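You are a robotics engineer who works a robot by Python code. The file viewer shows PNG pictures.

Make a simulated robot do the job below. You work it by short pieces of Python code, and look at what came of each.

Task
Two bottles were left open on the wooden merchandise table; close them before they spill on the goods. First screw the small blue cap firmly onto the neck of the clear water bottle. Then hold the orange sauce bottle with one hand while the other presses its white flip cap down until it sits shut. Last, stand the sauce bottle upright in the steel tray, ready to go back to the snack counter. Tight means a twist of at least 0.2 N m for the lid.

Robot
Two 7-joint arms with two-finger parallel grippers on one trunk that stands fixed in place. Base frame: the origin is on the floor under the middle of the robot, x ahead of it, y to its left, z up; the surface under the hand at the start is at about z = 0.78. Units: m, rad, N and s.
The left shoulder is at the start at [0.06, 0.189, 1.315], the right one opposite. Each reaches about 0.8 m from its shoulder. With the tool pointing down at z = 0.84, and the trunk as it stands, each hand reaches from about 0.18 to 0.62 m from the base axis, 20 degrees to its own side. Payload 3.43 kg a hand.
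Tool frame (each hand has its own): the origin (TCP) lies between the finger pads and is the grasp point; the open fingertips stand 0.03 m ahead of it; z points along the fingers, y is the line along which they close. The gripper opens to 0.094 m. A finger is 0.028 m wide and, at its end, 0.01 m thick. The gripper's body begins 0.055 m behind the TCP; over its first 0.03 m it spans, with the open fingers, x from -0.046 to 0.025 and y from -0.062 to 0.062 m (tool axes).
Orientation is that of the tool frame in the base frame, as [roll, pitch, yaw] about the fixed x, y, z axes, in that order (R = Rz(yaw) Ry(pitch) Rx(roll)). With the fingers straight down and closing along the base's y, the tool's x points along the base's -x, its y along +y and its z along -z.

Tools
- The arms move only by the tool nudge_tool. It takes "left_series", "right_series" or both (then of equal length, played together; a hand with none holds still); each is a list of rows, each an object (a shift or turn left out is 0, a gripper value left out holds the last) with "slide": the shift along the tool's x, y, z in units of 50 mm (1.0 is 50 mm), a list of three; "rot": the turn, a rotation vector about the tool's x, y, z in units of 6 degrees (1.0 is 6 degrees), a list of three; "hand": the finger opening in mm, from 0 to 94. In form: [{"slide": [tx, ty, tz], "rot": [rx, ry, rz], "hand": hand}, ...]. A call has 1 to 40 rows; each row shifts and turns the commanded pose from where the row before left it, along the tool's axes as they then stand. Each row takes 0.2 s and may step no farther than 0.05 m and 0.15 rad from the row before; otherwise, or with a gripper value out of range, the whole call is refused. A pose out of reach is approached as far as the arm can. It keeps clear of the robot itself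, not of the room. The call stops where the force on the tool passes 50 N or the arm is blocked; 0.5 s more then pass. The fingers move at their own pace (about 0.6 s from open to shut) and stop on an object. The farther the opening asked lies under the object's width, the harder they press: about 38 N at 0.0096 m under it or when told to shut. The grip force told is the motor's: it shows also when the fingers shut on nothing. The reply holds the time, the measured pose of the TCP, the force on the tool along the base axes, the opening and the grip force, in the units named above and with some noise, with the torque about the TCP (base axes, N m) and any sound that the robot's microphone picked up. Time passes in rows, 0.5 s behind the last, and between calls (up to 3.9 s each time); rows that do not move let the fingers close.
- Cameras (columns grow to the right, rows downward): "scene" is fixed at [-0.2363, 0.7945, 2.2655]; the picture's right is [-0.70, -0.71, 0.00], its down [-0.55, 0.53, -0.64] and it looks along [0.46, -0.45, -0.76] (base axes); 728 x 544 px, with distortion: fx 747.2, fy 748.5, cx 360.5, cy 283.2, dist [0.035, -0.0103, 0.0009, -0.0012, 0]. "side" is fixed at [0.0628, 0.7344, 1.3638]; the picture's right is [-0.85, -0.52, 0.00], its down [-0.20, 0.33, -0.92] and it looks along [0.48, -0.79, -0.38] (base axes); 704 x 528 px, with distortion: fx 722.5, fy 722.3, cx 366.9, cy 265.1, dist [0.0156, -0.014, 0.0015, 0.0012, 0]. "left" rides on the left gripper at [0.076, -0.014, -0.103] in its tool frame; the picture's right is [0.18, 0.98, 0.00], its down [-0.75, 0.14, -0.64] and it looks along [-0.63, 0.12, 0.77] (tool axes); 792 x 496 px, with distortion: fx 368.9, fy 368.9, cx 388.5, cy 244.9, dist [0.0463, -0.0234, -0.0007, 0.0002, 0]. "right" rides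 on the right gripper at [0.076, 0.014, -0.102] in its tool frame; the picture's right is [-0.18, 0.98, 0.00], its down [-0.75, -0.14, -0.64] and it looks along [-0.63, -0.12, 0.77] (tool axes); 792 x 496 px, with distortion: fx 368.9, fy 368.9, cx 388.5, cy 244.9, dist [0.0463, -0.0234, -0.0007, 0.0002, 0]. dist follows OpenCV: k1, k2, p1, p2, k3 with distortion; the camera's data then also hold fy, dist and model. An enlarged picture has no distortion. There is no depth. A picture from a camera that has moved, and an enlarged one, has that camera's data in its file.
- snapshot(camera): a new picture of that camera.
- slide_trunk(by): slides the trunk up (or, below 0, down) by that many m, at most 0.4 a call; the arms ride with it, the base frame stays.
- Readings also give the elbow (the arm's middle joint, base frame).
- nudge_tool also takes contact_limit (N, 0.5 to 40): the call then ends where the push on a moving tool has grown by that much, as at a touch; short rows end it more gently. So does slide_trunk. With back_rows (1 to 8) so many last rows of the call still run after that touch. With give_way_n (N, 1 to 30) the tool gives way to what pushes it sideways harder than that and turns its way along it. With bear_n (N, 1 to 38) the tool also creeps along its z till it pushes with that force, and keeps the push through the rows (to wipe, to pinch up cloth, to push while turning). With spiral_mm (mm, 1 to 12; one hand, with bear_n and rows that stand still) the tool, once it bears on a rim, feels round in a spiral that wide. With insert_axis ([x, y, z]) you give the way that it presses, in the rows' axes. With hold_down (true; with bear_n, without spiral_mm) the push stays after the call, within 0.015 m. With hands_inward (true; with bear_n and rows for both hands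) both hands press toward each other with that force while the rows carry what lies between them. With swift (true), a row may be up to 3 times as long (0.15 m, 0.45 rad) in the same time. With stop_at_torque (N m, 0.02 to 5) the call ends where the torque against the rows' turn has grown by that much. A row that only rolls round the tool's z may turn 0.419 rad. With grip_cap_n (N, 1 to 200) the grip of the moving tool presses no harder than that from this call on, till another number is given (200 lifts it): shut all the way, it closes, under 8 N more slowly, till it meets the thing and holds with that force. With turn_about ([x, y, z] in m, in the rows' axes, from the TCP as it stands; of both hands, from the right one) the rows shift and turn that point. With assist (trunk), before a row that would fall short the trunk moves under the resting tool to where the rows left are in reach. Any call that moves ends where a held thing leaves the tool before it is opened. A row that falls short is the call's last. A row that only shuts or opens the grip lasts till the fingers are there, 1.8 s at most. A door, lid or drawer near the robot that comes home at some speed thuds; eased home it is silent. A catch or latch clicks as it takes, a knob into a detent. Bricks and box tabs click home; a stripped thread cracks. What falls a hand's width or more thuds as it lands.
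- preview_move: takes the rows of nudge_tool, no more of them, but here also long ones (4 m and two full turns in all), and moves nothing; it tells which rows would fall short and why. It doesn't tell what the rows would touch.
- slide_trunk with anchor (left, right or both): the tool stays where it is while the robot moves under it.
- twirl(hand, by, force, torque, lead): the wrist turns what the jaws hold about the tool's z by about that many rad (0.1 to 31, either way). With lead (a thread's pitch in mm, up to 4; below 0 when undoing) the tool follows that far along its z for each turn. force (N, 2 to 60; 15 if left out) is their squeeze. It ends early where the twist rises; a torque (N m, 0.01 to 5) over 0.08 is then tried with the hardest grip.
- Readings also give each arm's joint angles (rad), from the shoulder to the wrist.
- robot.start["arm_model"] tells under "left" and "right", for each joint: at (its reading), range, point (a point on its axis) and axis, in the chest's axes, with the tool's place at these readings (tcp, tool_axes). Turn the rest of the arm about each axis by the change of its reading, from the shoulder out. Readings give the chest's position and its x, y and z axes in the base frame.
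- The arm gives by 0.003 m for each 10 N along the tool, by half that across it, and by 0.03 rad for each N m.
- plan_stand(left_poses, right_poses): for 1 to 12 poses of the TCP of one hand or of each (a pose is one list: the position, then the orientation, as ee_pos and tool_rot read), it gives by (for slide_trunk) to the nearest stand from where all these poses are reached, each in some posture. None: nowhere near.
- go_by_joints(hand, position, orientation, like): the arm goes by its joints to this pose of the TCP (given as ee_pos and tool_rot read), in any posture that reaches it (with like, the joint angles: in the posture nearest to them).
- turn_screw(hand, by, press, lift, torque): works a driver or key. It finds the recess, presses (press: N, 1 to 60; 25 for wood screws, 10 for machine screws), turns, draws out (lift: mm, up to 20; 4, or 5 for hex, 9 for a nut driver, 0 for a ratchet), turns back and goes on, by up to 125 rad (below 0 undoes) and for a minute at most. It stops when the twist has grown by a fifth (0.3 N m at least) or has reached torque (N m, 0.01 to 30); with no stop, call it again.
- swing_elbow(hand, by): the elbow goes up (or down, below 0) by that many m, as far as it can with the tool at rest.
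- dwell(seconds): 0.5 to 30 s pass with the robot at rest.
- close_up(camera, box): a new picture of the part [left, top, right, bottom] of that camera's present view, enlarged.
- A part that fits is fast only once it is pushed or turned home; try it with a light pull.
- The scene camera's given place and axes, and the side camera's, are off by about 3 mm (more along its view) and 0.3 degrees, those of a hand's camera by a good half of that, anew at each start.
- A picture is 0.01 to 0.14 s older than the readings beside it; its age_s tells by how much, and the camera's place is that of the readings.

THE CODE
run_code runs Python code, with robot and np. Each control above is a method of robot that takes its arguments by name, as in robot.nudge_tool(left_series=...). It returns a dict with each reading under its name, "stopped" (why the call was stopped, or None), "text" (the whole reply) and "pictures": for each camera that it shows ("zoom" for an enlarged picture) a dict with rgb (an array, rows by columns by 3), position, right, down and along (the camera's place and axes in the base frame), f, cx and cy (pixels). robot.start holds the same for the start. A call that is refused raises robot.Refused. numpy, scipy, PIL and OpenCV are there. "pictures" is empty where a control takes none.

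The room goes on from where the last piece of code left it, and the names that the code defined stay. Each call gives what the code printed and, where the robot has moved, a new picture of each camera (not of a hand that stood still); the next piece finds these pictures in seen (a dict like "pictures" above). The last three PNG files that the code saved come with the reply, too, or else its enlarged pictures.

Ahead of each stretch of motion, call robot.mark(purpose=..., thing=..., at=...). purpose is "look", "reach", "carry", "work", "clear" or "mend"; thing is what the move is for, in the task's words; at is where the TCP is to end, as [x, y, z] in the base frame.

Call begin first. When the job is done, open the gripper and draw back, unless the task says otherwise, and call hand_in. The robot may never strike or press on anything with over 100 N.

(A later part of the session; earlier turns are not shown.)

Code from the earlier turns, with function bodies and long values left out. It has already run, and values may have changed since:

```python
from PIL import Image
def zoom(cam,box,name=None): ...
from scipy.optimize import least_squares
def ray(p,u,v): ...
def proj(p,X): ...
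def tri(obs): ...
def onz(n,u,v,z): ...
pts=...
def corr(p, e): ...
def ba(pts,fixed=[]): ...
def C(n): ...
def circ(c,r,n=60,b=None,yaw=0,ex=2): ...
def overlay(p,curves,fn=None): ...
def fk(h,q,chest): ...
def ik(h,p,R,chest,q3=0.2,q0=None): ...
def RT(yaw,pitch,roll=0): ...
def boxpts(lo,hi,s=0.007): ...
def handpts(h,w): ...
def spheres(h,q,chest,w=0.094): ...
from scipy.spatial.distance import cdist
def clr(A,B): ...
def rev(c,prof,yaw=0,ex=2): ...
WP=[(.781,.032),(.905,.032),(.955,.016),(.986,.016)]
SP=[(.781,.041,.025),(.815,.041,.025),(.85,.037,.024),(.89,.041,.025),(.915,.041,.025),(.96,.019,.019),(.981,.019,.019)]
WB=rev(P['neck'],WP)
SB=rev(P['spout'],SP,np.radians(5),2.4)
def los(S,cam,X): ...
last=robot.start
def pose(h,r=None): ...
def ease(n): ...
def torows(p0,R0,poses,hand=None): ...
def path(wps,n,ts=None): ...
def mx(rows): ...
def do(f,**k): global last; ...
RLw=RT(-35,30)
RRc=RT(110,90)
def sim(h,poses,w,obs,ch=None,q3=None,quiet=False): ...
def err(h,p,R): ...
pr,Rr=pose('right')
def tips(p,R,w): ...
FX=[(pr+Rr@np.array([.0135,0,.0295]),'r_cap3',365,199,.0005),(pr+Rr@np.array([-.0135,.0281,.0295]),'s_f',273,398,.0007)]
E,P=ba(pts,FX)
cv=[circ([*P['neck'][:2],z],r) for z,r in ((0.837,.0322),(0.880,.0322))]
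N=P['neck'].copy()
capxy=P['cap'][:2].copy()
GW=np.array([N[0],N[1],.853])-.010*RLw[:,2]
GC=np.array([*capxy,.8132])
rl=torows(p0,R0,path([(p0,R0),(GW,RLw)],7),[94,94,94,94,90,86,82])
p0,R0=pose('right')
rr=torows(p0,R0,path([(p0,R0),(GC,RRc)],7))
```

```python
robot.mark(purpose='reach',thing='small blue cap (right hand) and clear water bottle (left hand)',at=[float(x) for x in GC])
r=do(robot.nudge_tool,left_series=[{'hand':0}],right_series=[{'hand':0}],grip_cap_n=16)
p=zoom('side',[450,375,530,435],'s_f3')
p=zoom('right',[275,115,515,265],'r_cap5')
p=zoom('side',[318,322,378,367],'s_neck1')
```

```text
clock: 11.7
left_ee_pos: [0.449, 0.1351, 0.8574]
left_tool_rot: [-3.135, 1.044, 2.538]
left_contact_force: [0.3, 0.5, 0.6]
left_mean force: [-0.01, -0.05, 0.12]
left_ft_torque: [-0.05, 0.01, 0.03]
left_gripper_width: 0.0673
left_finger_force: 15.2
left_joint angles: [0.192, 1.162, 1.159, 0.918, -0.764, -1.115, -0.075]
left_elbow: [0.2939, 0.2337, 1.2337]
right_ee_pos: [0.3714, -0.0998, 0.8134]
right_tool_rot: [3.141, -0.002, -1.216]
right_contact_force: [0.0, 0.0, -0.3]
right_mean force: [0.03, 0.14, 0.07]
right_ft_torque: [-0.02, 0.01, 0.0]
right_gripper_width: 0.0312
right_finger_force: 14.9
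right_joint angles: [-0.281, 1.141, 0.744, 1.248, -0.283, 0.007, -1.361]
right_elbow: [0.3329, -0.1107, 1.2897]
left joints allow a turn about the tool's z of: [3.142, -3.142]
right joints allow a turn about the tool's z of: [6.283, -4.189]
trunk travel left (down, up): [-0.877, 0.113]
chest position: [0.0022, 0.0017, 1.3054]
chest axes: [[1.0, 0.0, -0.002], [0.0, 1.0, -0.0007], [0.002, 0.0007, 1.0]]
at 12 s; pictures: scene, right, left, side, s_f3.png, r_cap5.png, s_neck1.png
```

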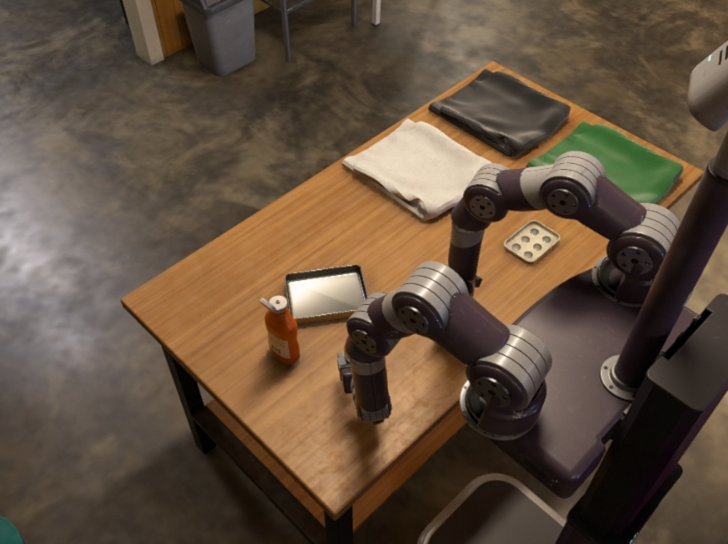

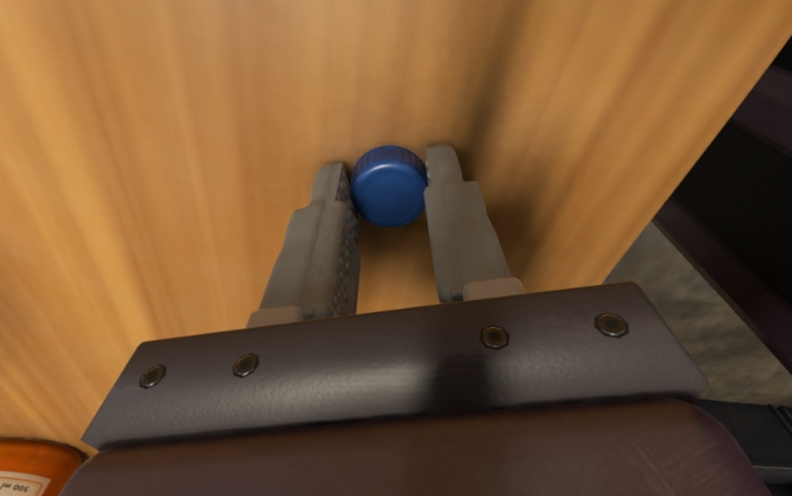

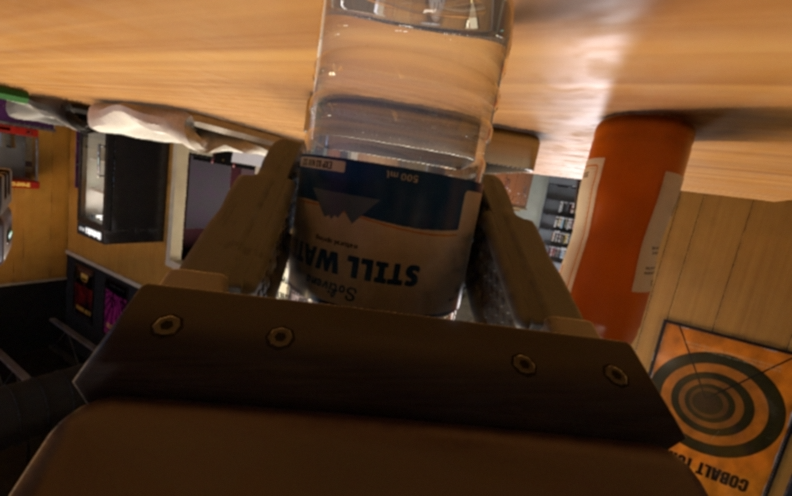

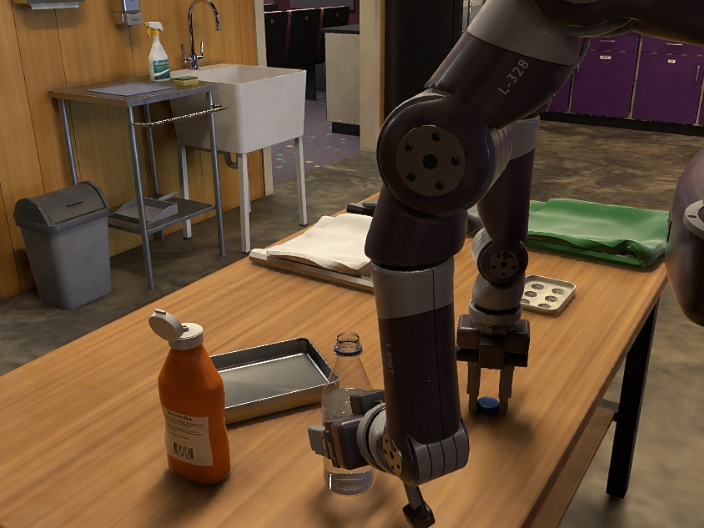

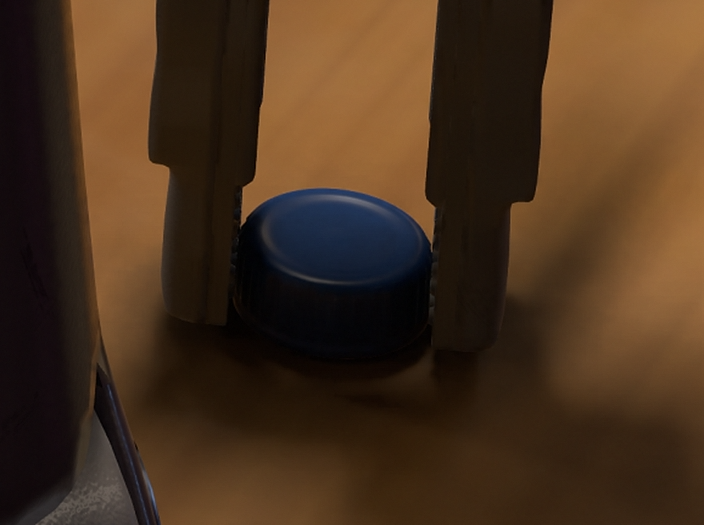

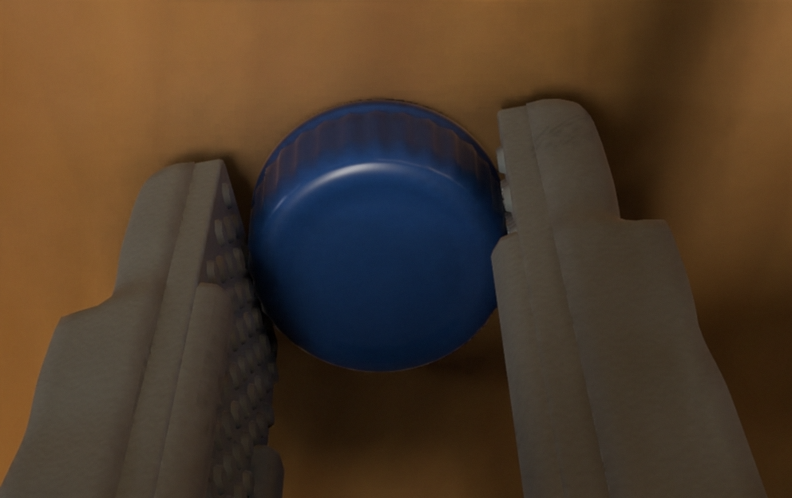

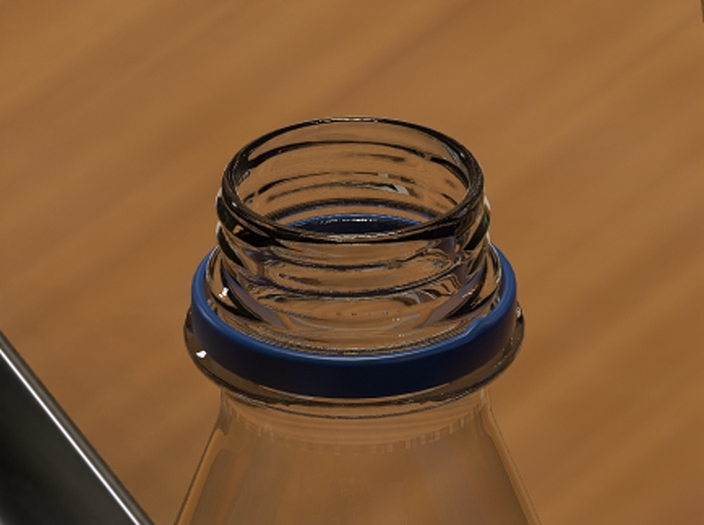

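```python
p0,R0=pose('right')
OV=np.array([N[0],N[1],1.036])
PR=path([(p0,R0),(p0+[.006,.012,.085],RRc),(np.array([.41,.01,1.015]),RRc),(np.array([.44,.09,1.045]),RRc),(OV,RRc)],16)
SL=spheres('left',last['left_joint angles'],np.array(last['chest position'])+[.002,0,0],.067)
sim('right',PR,.031,[SL,WB,SB])
rr=torows(p0,R0,PR);print(mx(rr))
t=robot.preview_move(right_series=rr)['text'];print(t)
if 'every row' in t:
    robot.mark(purpose='carry',thing='small blue cap',at=[float(x) for x in OV])
    r=do(robot.nudge_tool,right_series=rr);err('right',OV,RRc)
    p=zoom('side',[298,290,398,365],'s_ov')
    p=zoom('right',[275,95,515,245],'r_ov')
```

```text
0 [ 0.371 -0.1    0.818] [-0.28  1.13  0.74  1.26 -0.35  0.01 -1.3 ] 0.0 [0.141, 0.157, 0.302]
1 [ 0.372 -0.099  0.831] [-0.28  1.09  0.74  1.31 -0.25  0.01 -1.39] 0.0 [0.142, 0.157, 0.301]
2 [ 0.373 -0.097  0.85 ] [-0.28  1.02  0.74  1.36 -0.08  0.01 -1.56] 0.0 [0.145, 0.155, 0.299]
3 [ 0.375 -0.093  0.873] [-0.29  0.94  0.74  1.43 -0.01  0.03 -1.61] 0.0 [0.148, 0.152, 0.296]
4 [ 0.377 -0.088  0.899] [-0.31  0.85  0.74  1.48 -0.    0.07 -1.61] 0.0 [0.151, 0.152, 0.292]
5 [ 0.382 -0.076  0.927] [-0.34  0.76  0.74  1.51 -0.    0.12 -1.58] 0.0 [0.149, 0.148, 0.285]
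6 [ 0.388 -0.057  0.956] [-0.38  0.68  0.74  1.52 -0.    0.2  -1.54] 0.0 [0.138, 0.131, 0.275]
7 [ 0.396 -0.031  0.983] [-0.44  0.61  0.74  1.48 -0.    0.31 -1.48] 0.0 [0.126, 0.115, 0.256]
8 [ 0.405 -0.004  1.006] [-0.49  0.58  0.74  1.41  0.    0.41 -1.43] 0.0 [0.116, 0.099, 0.237]
9 [0.414 0.022 1.022] [-0.54  0.57  0.74  1.32  0.    0.51 -1.38] 0.0 [0.109, 0.074, 0.221]
10 [0.425 0.051 1.036] [-0.58  0.59  0.74  1.2   0.    0.61 -1.34] 0.0 [0.1, 0.048, 0.205]
11 [0.435 0.077 1.044] [-0.62  0.63  0.74  1.07  0.    0.7  -1.3 ] 0.0 [0.093, 0.032, 0.191]
12 [0.443 0.099 1.045] [-0.65  0.68  0.74  0.94  0.    0.78 -1.27] 0.0 [0.084, 0.029, 0.173]
13 [0.45  0.116 1.041] [-0.67  0.74  0.74  0.82  0.    0.83 -1.25] 0.0 [0.077, 0.025, 0.16]
14 [0.454 0.127 1.038] [-0.68  0.79  0.74  0.74  0.    0.87 -1.24] 0.0 [0.072, 0.022, 0.151]
15 [0.456 0.131 1.036] [-0.68  0.81  0.74  0.7   0.    0.89 -1.24] 0.0 [0.07, 0.02, 0.148]
(np.float64(0.0382), np.float64(0.002))
every row is in reach
clock: 15.5
left_ee_pos: [0.4489, 0.1351, 0.8574]
left_tool_rot: [-3.134, 1.044, 2.538]
left_contact_force: [-0.2, -1.2, -0.7]
left_ft_torque: [0.0, 0.01, 0.05]
left_gripper_width: 0.0673
left_finger_force: 14.6
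left_joint angles: [0.19, 1.162, 1.159, 0.918, -0.764, -1.115, -0.075]
left_elbow: [0.2939, 0.2337, 1.2337]
right_ee_pos: [0.4553, 0.1335, 1.0363]
right_tool_rot: [-3.14, -0.003, -1.227]
right_contact_force: [-0.2, -0.4, 0.2]
right_ft_torque: [0.05, -0.03, -0.01]
right_gripper_width: 0.0311
right_finger_force: 14.2
right_joint angles: [-0.684, 1.059, 0.082, 1.253, -0.005, 0.744, -1.227]
right_elbow: [0.2906, 0.0007, 1.4193]
right joints allow a turn about the tool's z of: [4.189, -1.745]
trunk travel left (down, up): [-0.877, 0.113]
chest position: [0.0015, 0.0018, 1.3049]
chest axes: [[1.0, 0.0, -0.0019], [0.0, 1.0, -0.0011], [0.0019, 0.0011, 1.0]]
right err mm [-0.2664  2.4749  0.3   ] deg [-0.1307 -0.1442 -0.3018]
at 15 s; pictures: scene, right, side, s_ov.png, r_ov.png
```

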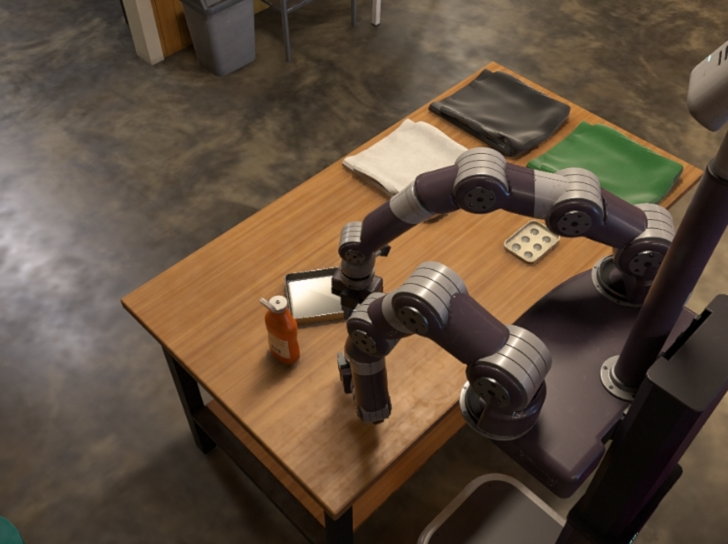

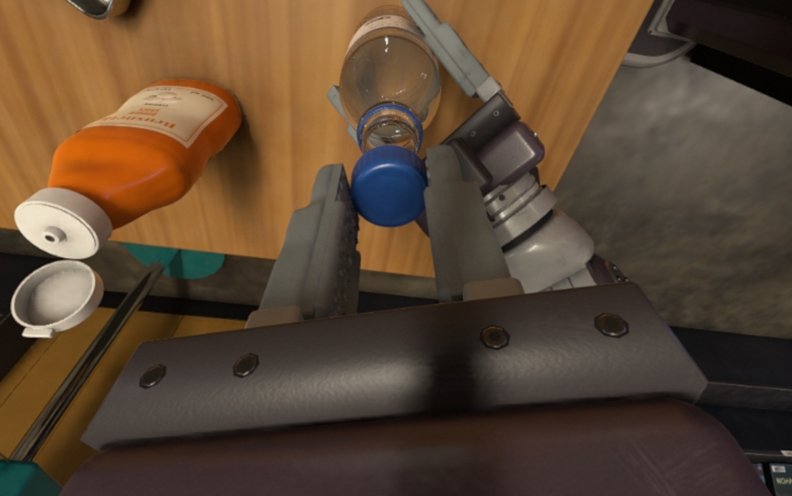

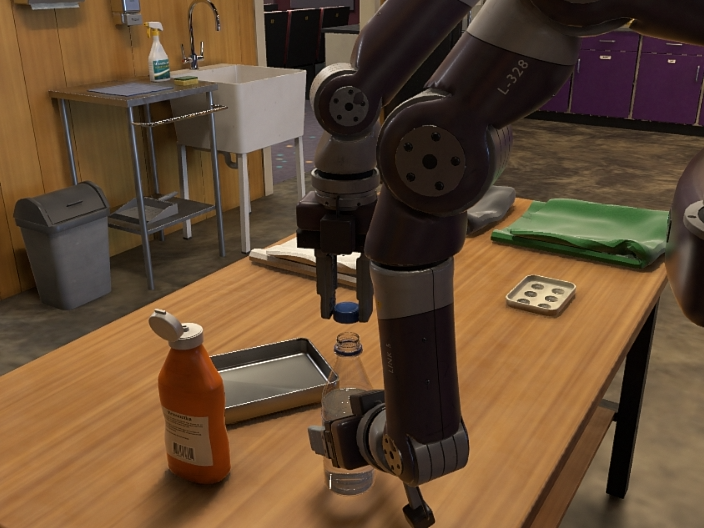

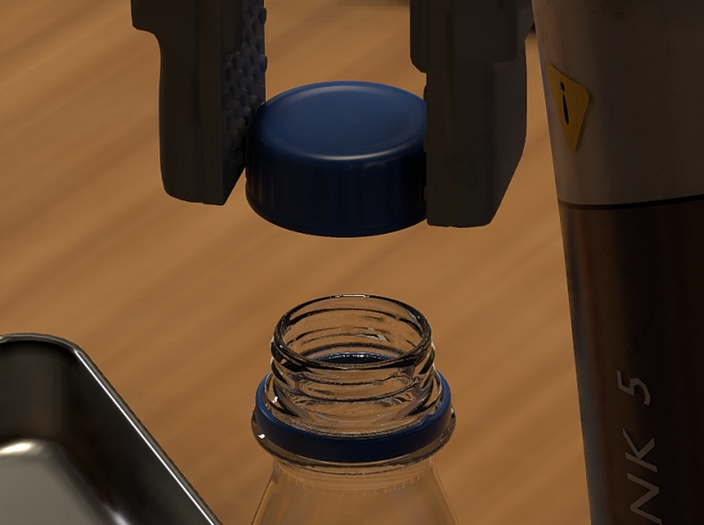

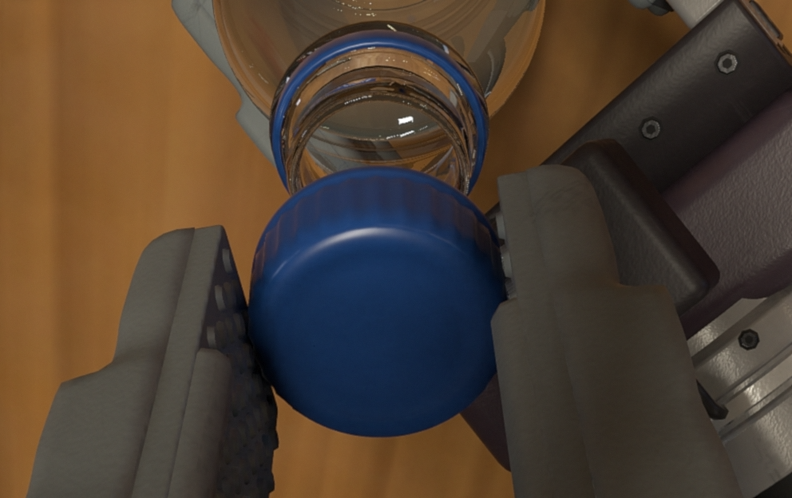

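```python
def fitc(obs,x0,r=None):
    def f(x):
        rr_=x[3] if r is None else r
        return [np.linalg.norm(onz(C(n),u,v,x[2])[:2]-x[:2])-rr_ for n,L in obs.items() for u,v in L]
    s=least_squares(f,x0 if r is None else x0[:3],x_scale=.001);return s.x,np.round(s.fun*1000,2)
cb,e1=fitc({'s_ov':[(247,195),(270,221),(300,232),(345,236),(390,233),(425,220)],'r_ov':[(385,167),(330,175),(290,199),(262,240),(440,180),(480,213)]},[.455,.133,1.004,.016]);print(cb,e1)
fl,e2=fitc({'s_ov':[(251,420),(456,415),(355,471)],'r_ov':[(378,22),(269,125),(490,135)]},[.455,.131,.963,.0165]);print(fl,e2)
rim,e3=fitc({'s_ov':[(274,332),(432,331),(352,295),(352,368)],'r_ov':[(288,170),(468,172),(378,86)]},[.455,.131,.979,.0125]);print(rim,e3)
pr,Rr=pose('right');print('cap in tool',Rr.T@(cb[:3]-pr))
overlay(C('s_ov'),[circ(c[:3],c[3]) for c in(cb,fl,rim)],'o1.png')
overlay(C('r_ov'),[circ(c[:3],c[3]) for c in(cb,fl,rim)],'o2.png')
p=zoom('right',[0,175,200,345],'r_flip')
```

```text
[0.4561 0.1314 1.0041 0.0156] [-0.02 -0.21 -0.12 -0.3   0.4   0.38 -0.19  0.03  0.19  0.27 -0.15 -0.27]
[0.4565 0.1295 0.9622 0.0167] [-0.26 -0.03  0.02 -0.09  0.29  0.07]
[0.4569 0.1288 0.9779 0.0126] [-0.04  0.16 -0.26 -0.24  0.32  0.12 -0.07]
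cap in tool [0.0022 0.     0.0322]
at 15 s; pictures: o1.png, o2.png, r_flip.png
```

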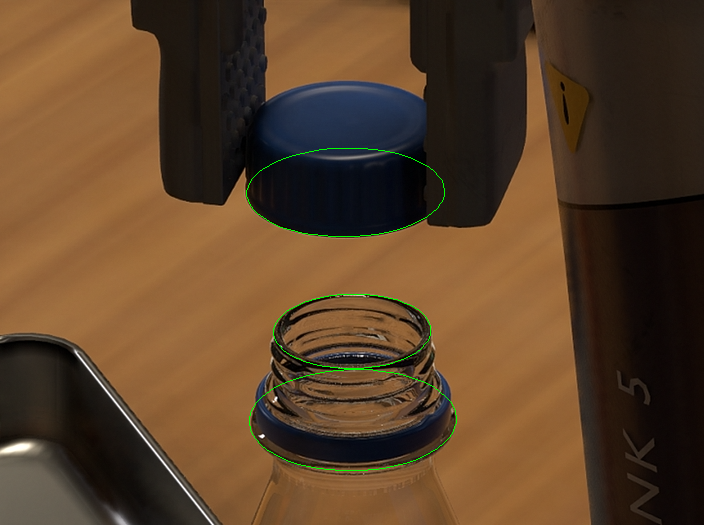

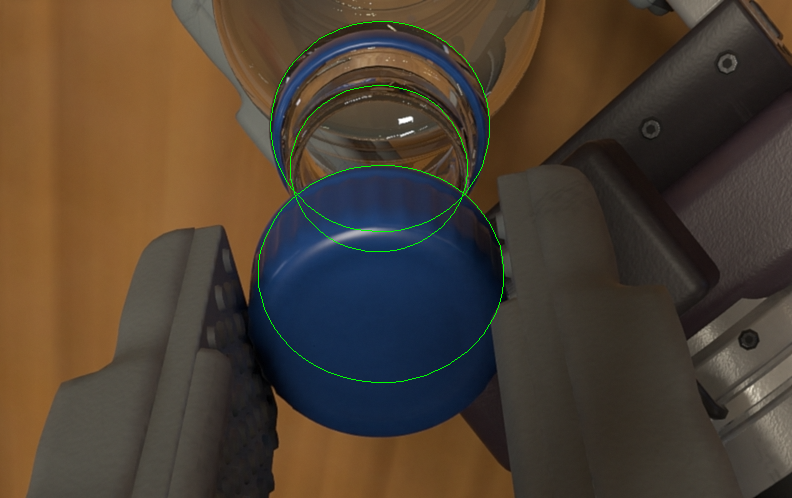

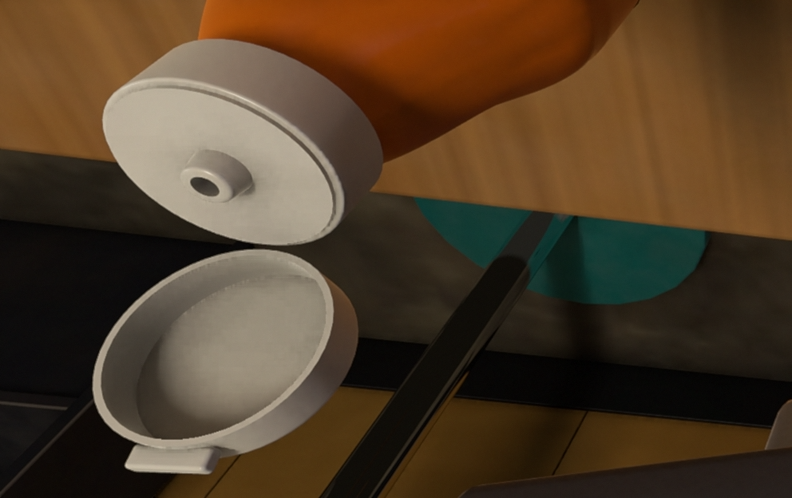

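```python
p0,R0=pose('right');d=np.array([.0006,-.0022,0])
zs=[.005,.010,.015,.020,.024,.0265,.028,.0295,.031,.0325,.034,.0355,.037]
fr=[.3,.65,.9,1]+[1]*9
Rv=RT(109.7,90)
PR=[(p0+d*f-[0,0,z],Rv) for z,f in zip(zs,fr)]
robot.mark(purpose='carry',thing='small blue cap',at=[float(x) for x in PR[-3][0]])
r=do(robot.nudge_tool,right_series=torows(p0,R0,PR),contact_limit=3)
p=zoom('side',[298,300,398,375],'s_on')
p=zoom('right',[275,95,515,245],'r_on')
```

```text
clock: 18.2
left_ee_pos: [0.4488, 0.1351, 0.8573]
left_tool_rot: [-3.136, 1.045, 2.539]
left_contact_force: [0.4, -1.2, -0.5]
left_ft_torque: [-0.01, 0.01, -0.01]
left_gripper_width: 0.0672
left_finger_force: 15.1
left_joint angles: [0.19, 1.162, 1.159, 0.916, -0.764, -1.115, -0.077]
left_elbow: [0.2939, 0.2337, 1.2337]
right_ee_pos: [0.4547, 0.1291, 1.0055]
right_tool_rot: [-3.14, -0.002, -1.227]
right_contact_force: [-1.0, 0.5, 0.6]
right_ft_torque: [0.01, 0.0, 0.02]
right_gripper_width: 0.0311
right_finger_force: 14.3
right_joint angles: [-0.681, 1.124, 0.101, 1.218, -0.005, 0.696, -1.232]
right_elbow: [0.2964, 0.0016, 1.396]
right joints allow a turn about the tool's z of: [4.189, -1.745]
trunk travel left (down, up): [-0.877, 0.113]
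chest position: [0.0015, 0.0018, 1.3048]
chest axes: [[1.0, 0.0, -0.0019], [0.0, 1.0, -0.0012], [0.0019, 0.0012, 1.0]]
stopped in row 11 (right hand): the force on the tool changed by as much as was asked; the commanded pose now lies on the row's line, as far along as the tool got
at 18 s; pictures: scene, right, side, s_on.png, r_on.png
```

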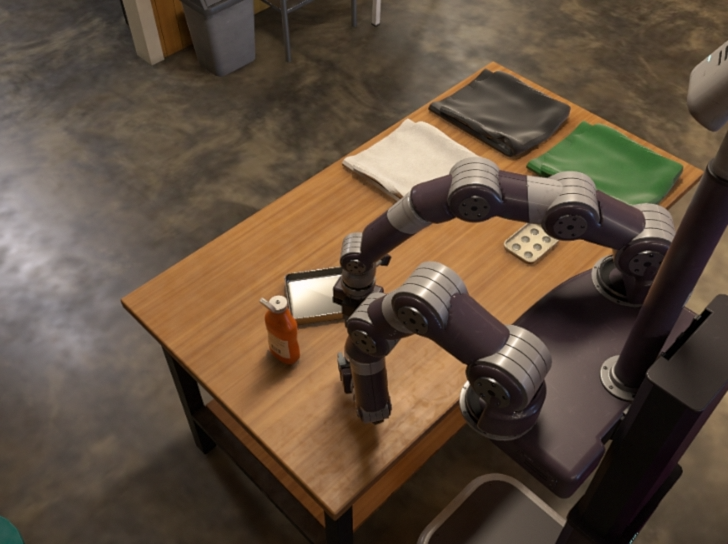

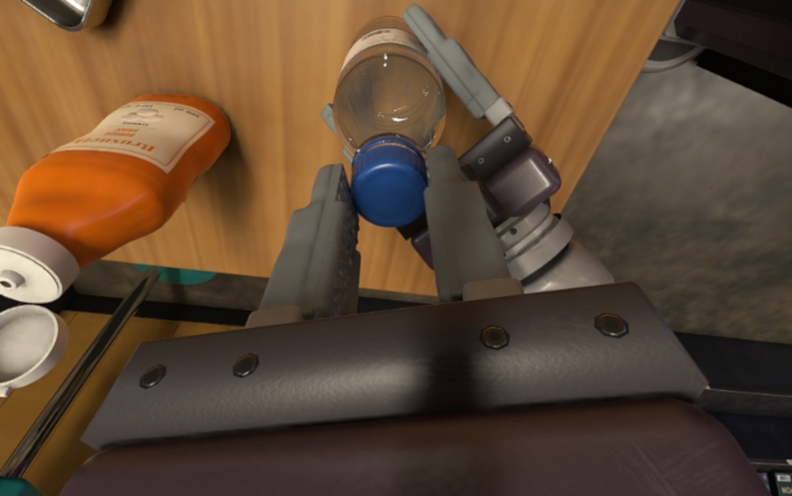

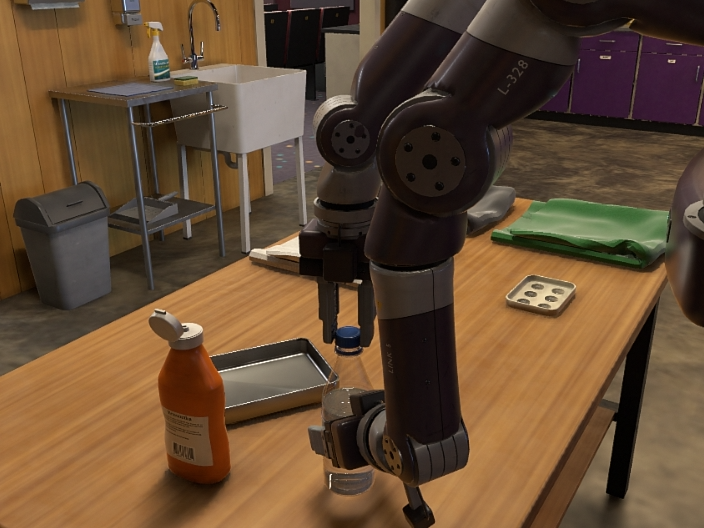

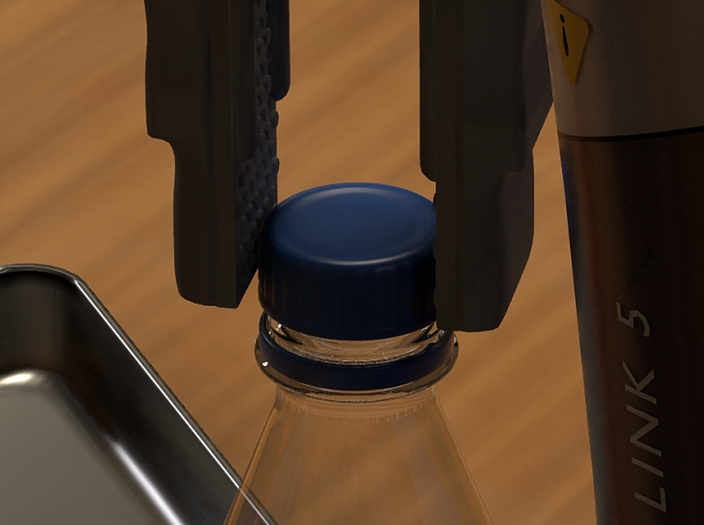

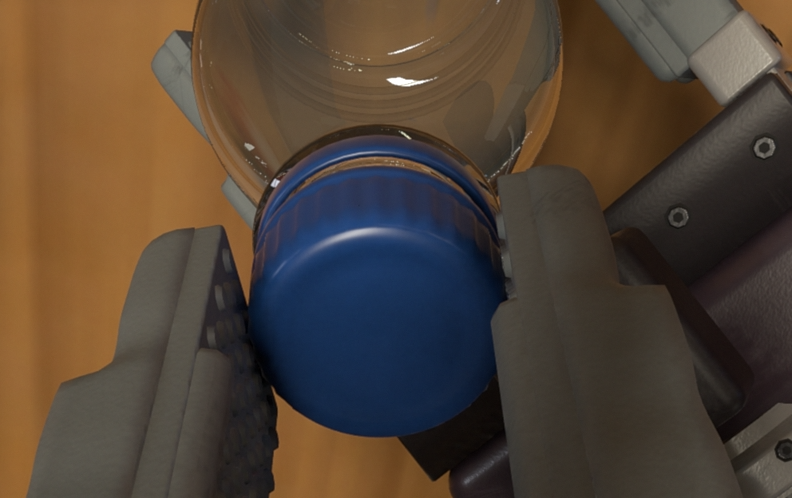

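```python
p0,R0=pose('right')
robot.mark(purpose='work',thing='small blue cap',at=[float(x) for x in p0-[0,0,.004]])
r=do(robot.twirl,hand='right',by=16,force=15,torque=0.35,lead=3)
p=zoom('side',[298,300,398,375],'s_on2')
p=zoom('right',[275,95,515,245],'r_on2')
Image.fromarray(robot.snapshot(camera='left')['pictures']['left']['rgb']).save('l_now.png')
```

```text
clock: 34.5
left_ee_pos: [0.4474, 0.1341, 0.8585]
left_tool_rot: [-3.127, 1.044, 2.542]
left_contact_force: [-0.2, 0.7, 0.3]
left_mean force: [-1.35, 0.26, 0.22]
left_ft_torque: [0.09, 0.11, 0.0]
left_gripper_width: 0.0645
left_finger_force: 13.3
left_joint angles: [0.19, 1.161, 1.157, 0.92, -0.766, -1.112, -0.072]
left_elbow: [0.2939, 0.2337, 1.2337]
right_ee_pos: [0.4574, 0.1289, 1.0015]
right_tool_rot: [-3.138, 0.009, -1.781]
right_contact_force: [-0.3, 0.4, 0.1]
right_mean force: [1.2, -0.05, -0.48]
right_ft_torque: [-0.03, -0.01, -0.01]
right_gripper_width: 0.0473
right_finger_force: 0.1
right_joint angles: [-0.674, 1.073, 0.22, 1.14, 0.003, 0.696, -0.691]
right_elbow: [0.2942, -0.002, 1.3921]
trunk travel left (down, up): [-0.877, 0.113]
chest position: [0.0016, 0.0018, 1.3048]
chest axes: [[1.0, 0.0, -0.002], [0.0, 1.0, -0.0012], [0.002, 0.0012, 1.0]]
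fingers rolled: 4.677
strokes: 4
stopped: the twist at the wrist rose to the torque asked for
at 35 s; pictures: scene, right, left, side, s_on2.png, r_on2.png, l_now.png
```

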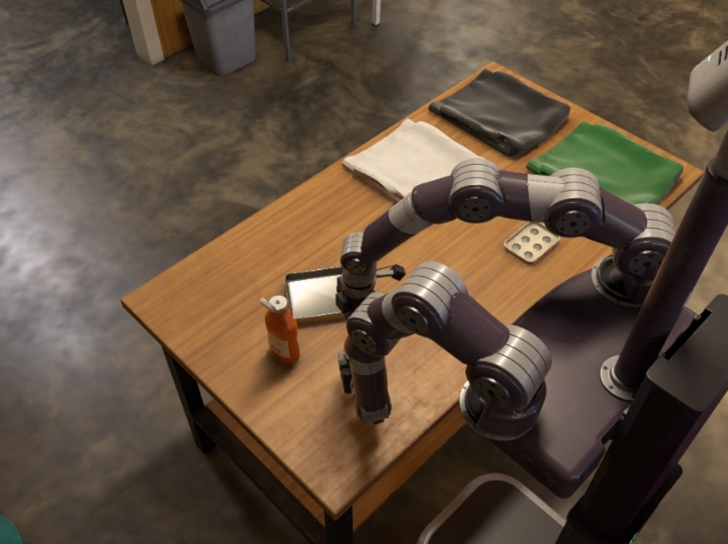

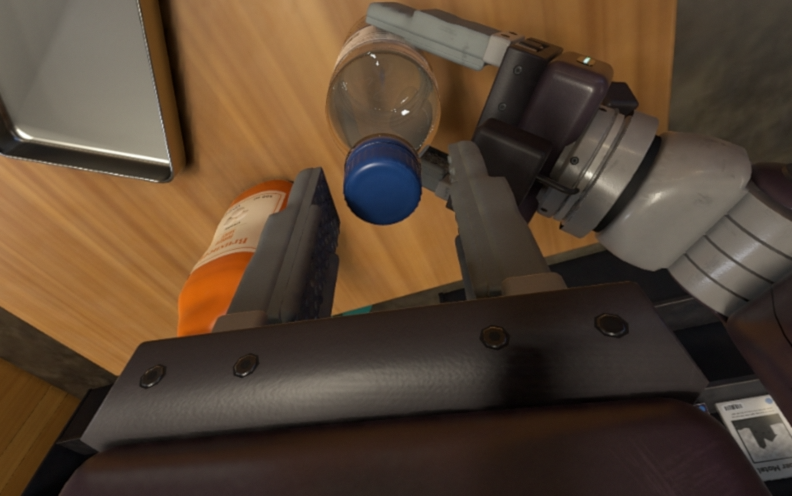

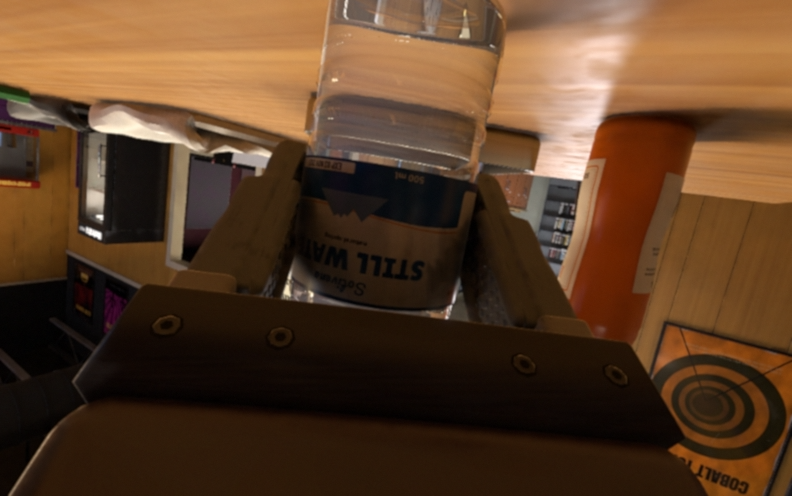

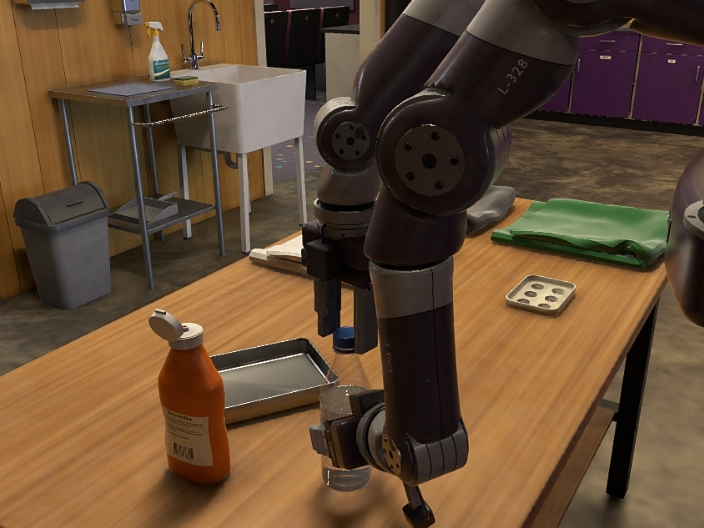

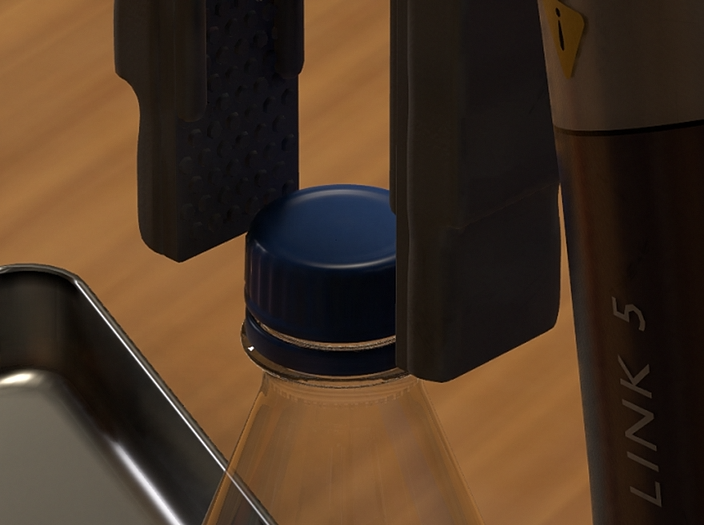

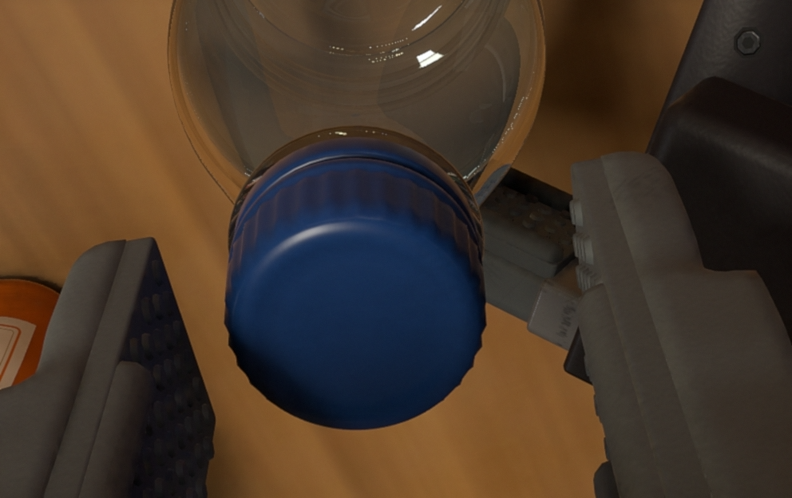

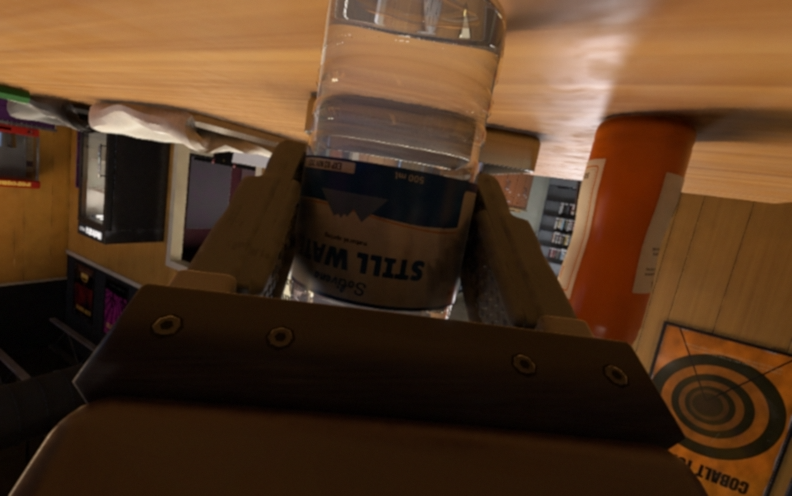

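```python
p=zoom('side',[320,320,370,358],'s_on3')
im=Image.fromarray((255*(p['rgb']/255.)**.55).astype(np.uint8));im.save('s_on3.png')
p=zoom('right',[320,120,450,230],'r_on3')
im=Image.fromarray((255*(p['rgb']/255.)**.6).astype(np.uint8));im.save('r_on3.png')
p=zoom('side',[280,315,420,505],'s_w3')
```

```text
at 35 s; pictures: s_on3.png, r_on3.png, s_w3.png
```

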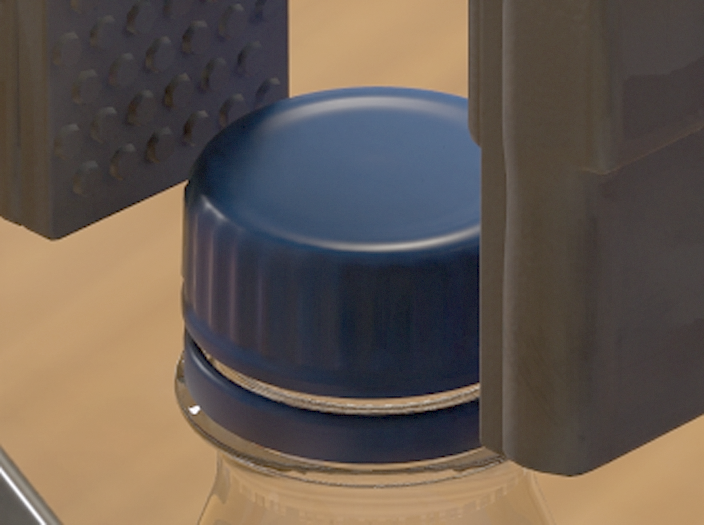

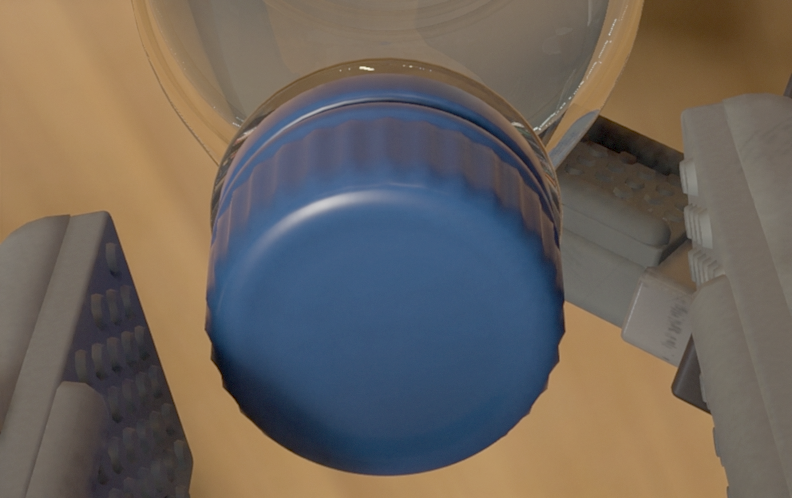

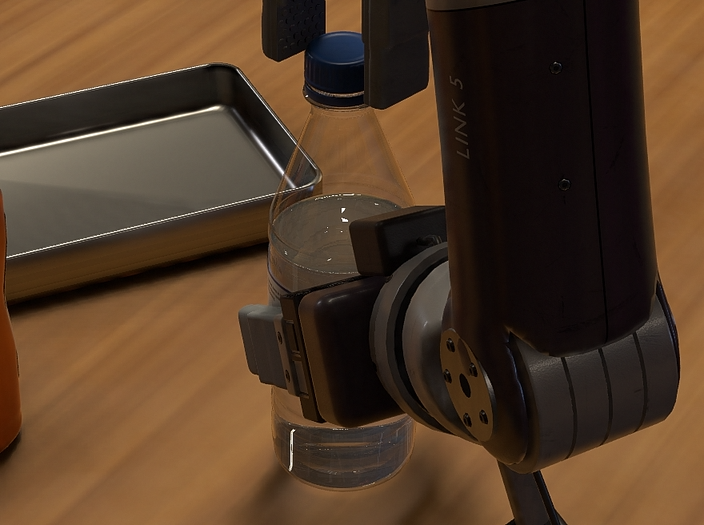

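```python
def T(obs): 
    X,e=tri([(C(n),u,v) for n,u,v in obs]);print(X,np.abs(e).max().round(2));return X
sp=T([('s_flip',404,235),('c_sauce',322,119),('l_sauce',371,379),('r_flip',205,186)])
ta=T([('s_flip',187,102),('r_flip',126,466)]);tb=T([('s_flip',260,119),('r_flip',208,470)])
print('tab dir',np.degrees(np.arctan2(*(ta-tb)[1::-1])),'az',np.degrees(np.arctan2(*((ta+tb)/2-sp)[1::-1])))
def lidframe(x,al=None):
    cx,cy,z0,rc,phi,a,t,g=x;a=a if al is None else al
    u=np.array([np.cos(phi),np.sin(phi),0]);k=np.array([0,0,1.]);v=np.cross(k,u)
    H=np.array([cx,cy,z0])+u*(rc+g)
    e=-u*np.cos(a)+k*np.sin(a);n=u*np.sin(a)+k*np.cos(a)
    return H,e,n,v
def lidcurves(x,al=None,m=200):
    cx,cy,z0,rc,phi,a,t,g=x;H,e,n,v=lidframe(x,al);th=np.linspace(0,2*np.pi,m)[:,None]
    c=H+e*(rc+g)+rc*(np.cos(th)*e+np.sin(th)*v)
    return [circ([cx,cy,z0],rc,m),c,c+n*t]
OB=[('r_flip',0,[(103,118),(150,79),(240,95),(320,150),(346,205),(290,245),(200,229),(130,178)]),
('r_flip',1,[(93,378),(130,312),(200,265),(275,250),(333,305),(300,380),(230,432),(150,446),(105,420)]),
('s_flip',0,[(440,209),(500,220),(541,255),(500,305),(420,331)]),
('s_flip',2,[(137,190),(175,165),(250,190),(320,255),(353,320),(315,348),(250,330),(180,272)]),
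('l_sauce',0,[(323,365),(372,331),(421,368),(375,404)])]
def f(x):
    cv=lidcurves(x,m=1500);r=[]
    for n,i,L in OB:
        c=C(n);uv=proj(c,cv[i]);s=np.linalg.norm(sp-c['position'])/c['f']
        r+=list(cdist(np.array(L,float),uv).min(1)*s*1000)
    return np.array(r)
s=least_squares(f,[sp[0],sp[1],.9755,.019,np.radians(95),np.radians(115),.010,.001],x_scale=[.001]*4+[.03,.03,.001,.001],diff_step=1e-4)
LX=s.x;print(LX,np.degrees(LX[4:6]),s.fun.round(1))
overlay(C('r_flip'),lidcurves(LX),'o1.png');overlay(C('s_flip'),lidcurves(LX),'o2.png')
cv=[circ([*sp[:2],z],a,b=b,yaw=LX[4]-np.pi/2,ex=2.6) for z,a,b in SP]
a=overlay(C('l_sauce'),lidcurves(LX)+cv).crop((250,0,550,496));b=overlay(C('l_sauce2'),cv).crop((230,0,530,496));c=overlay(C('s_sauce'),cv).crop((220,10,520,506))
im=Image.new('RGB',(900,496));[im.paste(x,(300*i,0)) for i,x in enumerate((a,b,c))];im.save('o3.png')
```

```text
[0.6289 0.2093 0.9816] 1.41
[0.6324 0.2452 1.0191] 1.08
[0.6184 0.2442 1.0192] 0.84
tab dir 4.021809270861247 az 95.56358971038432
[0.6303 0.2096 0.9763 0.0202 1.5917 1.9181 0.0051 0.0008] [ 91.1957 109.8994] [0.8 0.2 0.5 0.6 0.3 0.1 1.4 1.2 0.6 1.2 1.1 0.1 1.7 2.3 0.5 1.5 1.4 0.9
 0.7 1.5 1.9 1.7 2.5 3.1 0.7 0.3 2.1 0.8 0.4 0.6 0.5 2.  0.6 2.1]
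at 35 s; pictures: o1.png, o2.png, o3.png
```

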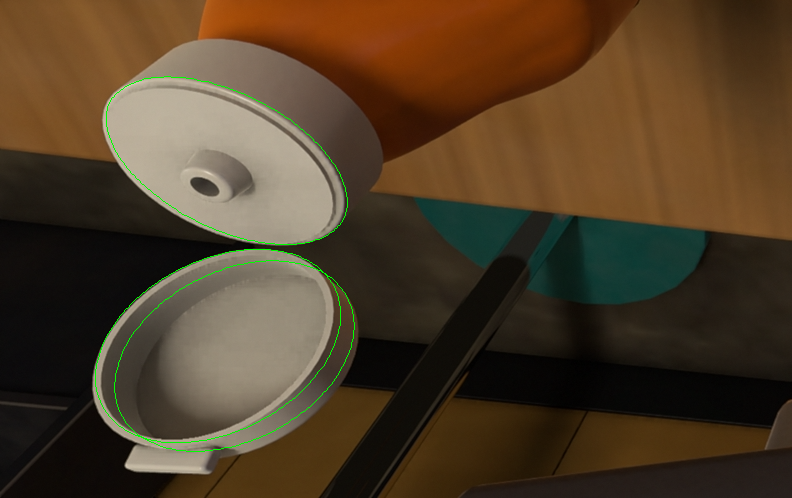

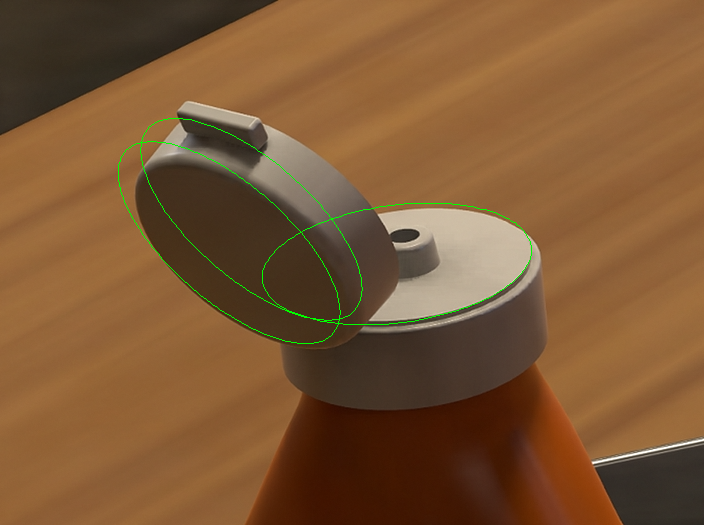

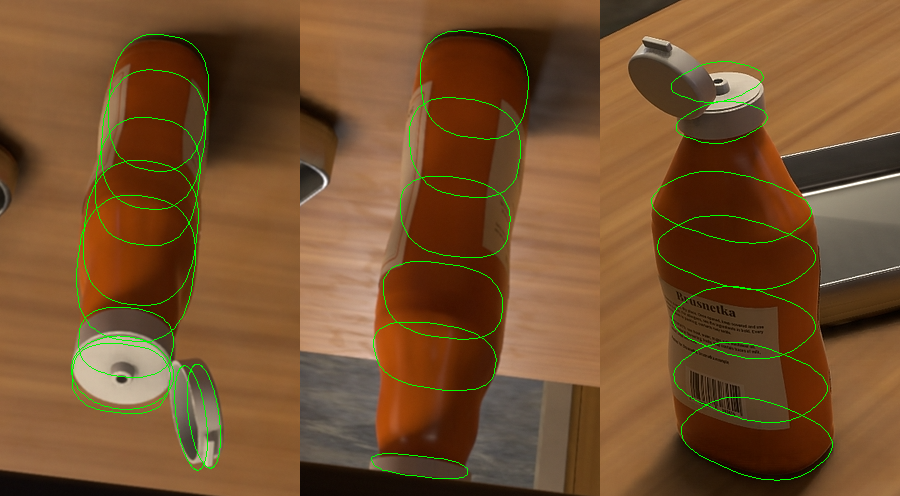

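```python
LX=np.array([.6285,.2094,.9755,.019,np.radians(95.5),np.radians(111),.0095,.0008])
wc=T([('s_on2',337,227),('r_on2',357,322)])
WB=rev(wc,WP);SP=[(.781,.041,.026),(.815,.041,.026),(.85,.037,.025),(.89,.041,.026),(.915,.041,.026),(.96,.019,.019),(.976,.019,.019)]
SB=rev(LX[:2],SP,np.radians(5.5),2.4)
U=np.array([np.cos(LX[4]),np.sin(LX[4]),0]);K=np.array([0,0,1.]);H0=lidframe(LX)[0]
RLs=RT(-3,30);GS=np.array([LX[0],LX[1],.876])-.009*RLs[:,2]
chn=np.array(last['chest position'])+[.002,0,0]
import itertools,time
t0=time.time()
res=[]
for dz in(0,-.09):
    ch=chn+[0,0,dz]
    ql,e=ik('left',GS,RLs,ch,.5);SL=spheres('left',ql,ch,.052);SLs=np.r_[SL[SL[:,3]>0],SL[SL[:,3]==0][::3]]
    print(ql,e,clr(SL,WB))
    for yaw,pit,roll,w in itertools.product((25,35,45,55),(40,50,60),(0,-45,-90),(0,.047,.094)):
        if w>0 and roll!=0: continue
        R=RT(yaw,pit,roll)
        cs=np.array([[sx*.014,y,.03] for sx in(1,-1) for y in((w/2,w/2+.01) if w else(-.01,.01))])@R.T
        c=cs[np.argmin(cs@(K+.5*U))]
        out=[]
        for u,k in((.036,.022),(-.028,.008)):
            p=H0+u*U+k*K-c;q,e=ik('right',p,R,ch,.2);S=spheres('right',q,ch,w);S=np.r_[S[S[:,3]>0],S[S[:,3]==0][::3]]
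            wr=p-.205*R[:,2];out.append([np.linalg.norm(wr-ch-[.0587,-.1894,0]),clr(S,SLs),clr(S,WB[-400:])])
        o=np.array(out);res.append((dz,yaw,pit,roll,w,o[:,0].max(),o[:,1].min(),o[:,2].min()))
res=np.array(res);k=res[(res[:,5]<.586)&(res[:,6]>.018)&(res[:,7]>.015)];print(k.round(3),time.time()-t0)
```

```text
[0.4598 0.1269 0.9818] 0.93
[ 0.0756  1.4248  0.5     1.0161 -0.1484 -0.8473  0.0347] 1.8115696578480912e-15 0.02367724735239654
[ 0.0757  1.1178  0.5     1.3449 -0.1457 -0.8689  0.0305] 4.365661774537291e-15 0.023677247352394175
[[  0.     25.     40.      0.      0.094   0.563   0.019   0.025]
 [  0.     25.     50.      0.      0.094   0.585   0.027   0.053]
 [  0.     35.     40.      0.      0.047   0.568   0.023   0.028]
 [  0.     35.     40.      0.      0.094   0.567   0.04    0.042]
 [  0.     45.     40.      0.      0.047   0.573   0.042   0.044]
 [  0.     45.     40.      0.      0.094   0.578   0.048   0.054]
 [  0.     45.     40.    -45.      0.      0.571   0.031   0.063]
 [  0.     45.     40.    -90.      0.      0.566   0.024   0.052]
 [  0.     55.     40.      0.      0.      0.574   0.036   0.042]
 [  0.     55.     40.      0.      0.047   0.586   0.049   0.059]
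 [  0.     55.     40.    -45.      0.      0.577   0.044   0.073]
 [  0.     55.     40.    -90.      0.      0.571   0.032   0.061]
 [ -0.09   25.     40.      0.      0.094   0.546   0.018   0.025]
 [ -0.09   25.     50.      0.      0.094   0.574   0.025   0.053]
 [ -0.09   35.     40.      0.      0.047   0.551   0.022   0.028]
 [ -0.09   35.     40.      0.      0.094   0.551   0.04    0.042]
 [ -0.09   35.     50.      0.      0.047   0.58    0.028   0.054]
 [ -0.09   35.     50.      0.      0.094   0.579   0.046   0.064]
 [ -0.09   45.     40.      0.      0.047   0.557   0.042   0.044]
 [ -0.09   45.     40.      0.      0.094   0.562   0.048   0.054]
 [ -0.09   45.     40.    -45.      0.      0.555   0.031   0.063]
 [ -0.09   45.     40.    -90.      0.      0.55    0.024   0.052]
 [ -0.09   45.     50.      0.      0.      0.581   0.021   0.051]
 [ -0.09   45.     50.      0.      0.047   0.586   0.049   0.066]
 [ -0.09   45.     50.    -45.      0.      0.584   0.027   0.081]
 [ -0.09   55.     40.      0.      0.      0.558   0.036   0.042]
 [ -0.09   55.     40.      0.      0.047   0.57    0.049   0.059]
 [ -0.09   55.     40.      0.      0.094   0.58    0.049   0.076]
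 [ -0.09   55.     40.    -45.      0.      0.562   0.044   0.073]
 [ -0.09   55.     40.    -90.      0.      0.554   0.032   0.061]
 [ -0.09   55.     50.      0.      0.      0.584   0.041   0.061]
 [ -0.09   55.     50.    -90.      0.      0.58    0.038   0.075]] 9.8605637550354
at 35 s; pictures: none, as the robot has not moved
```

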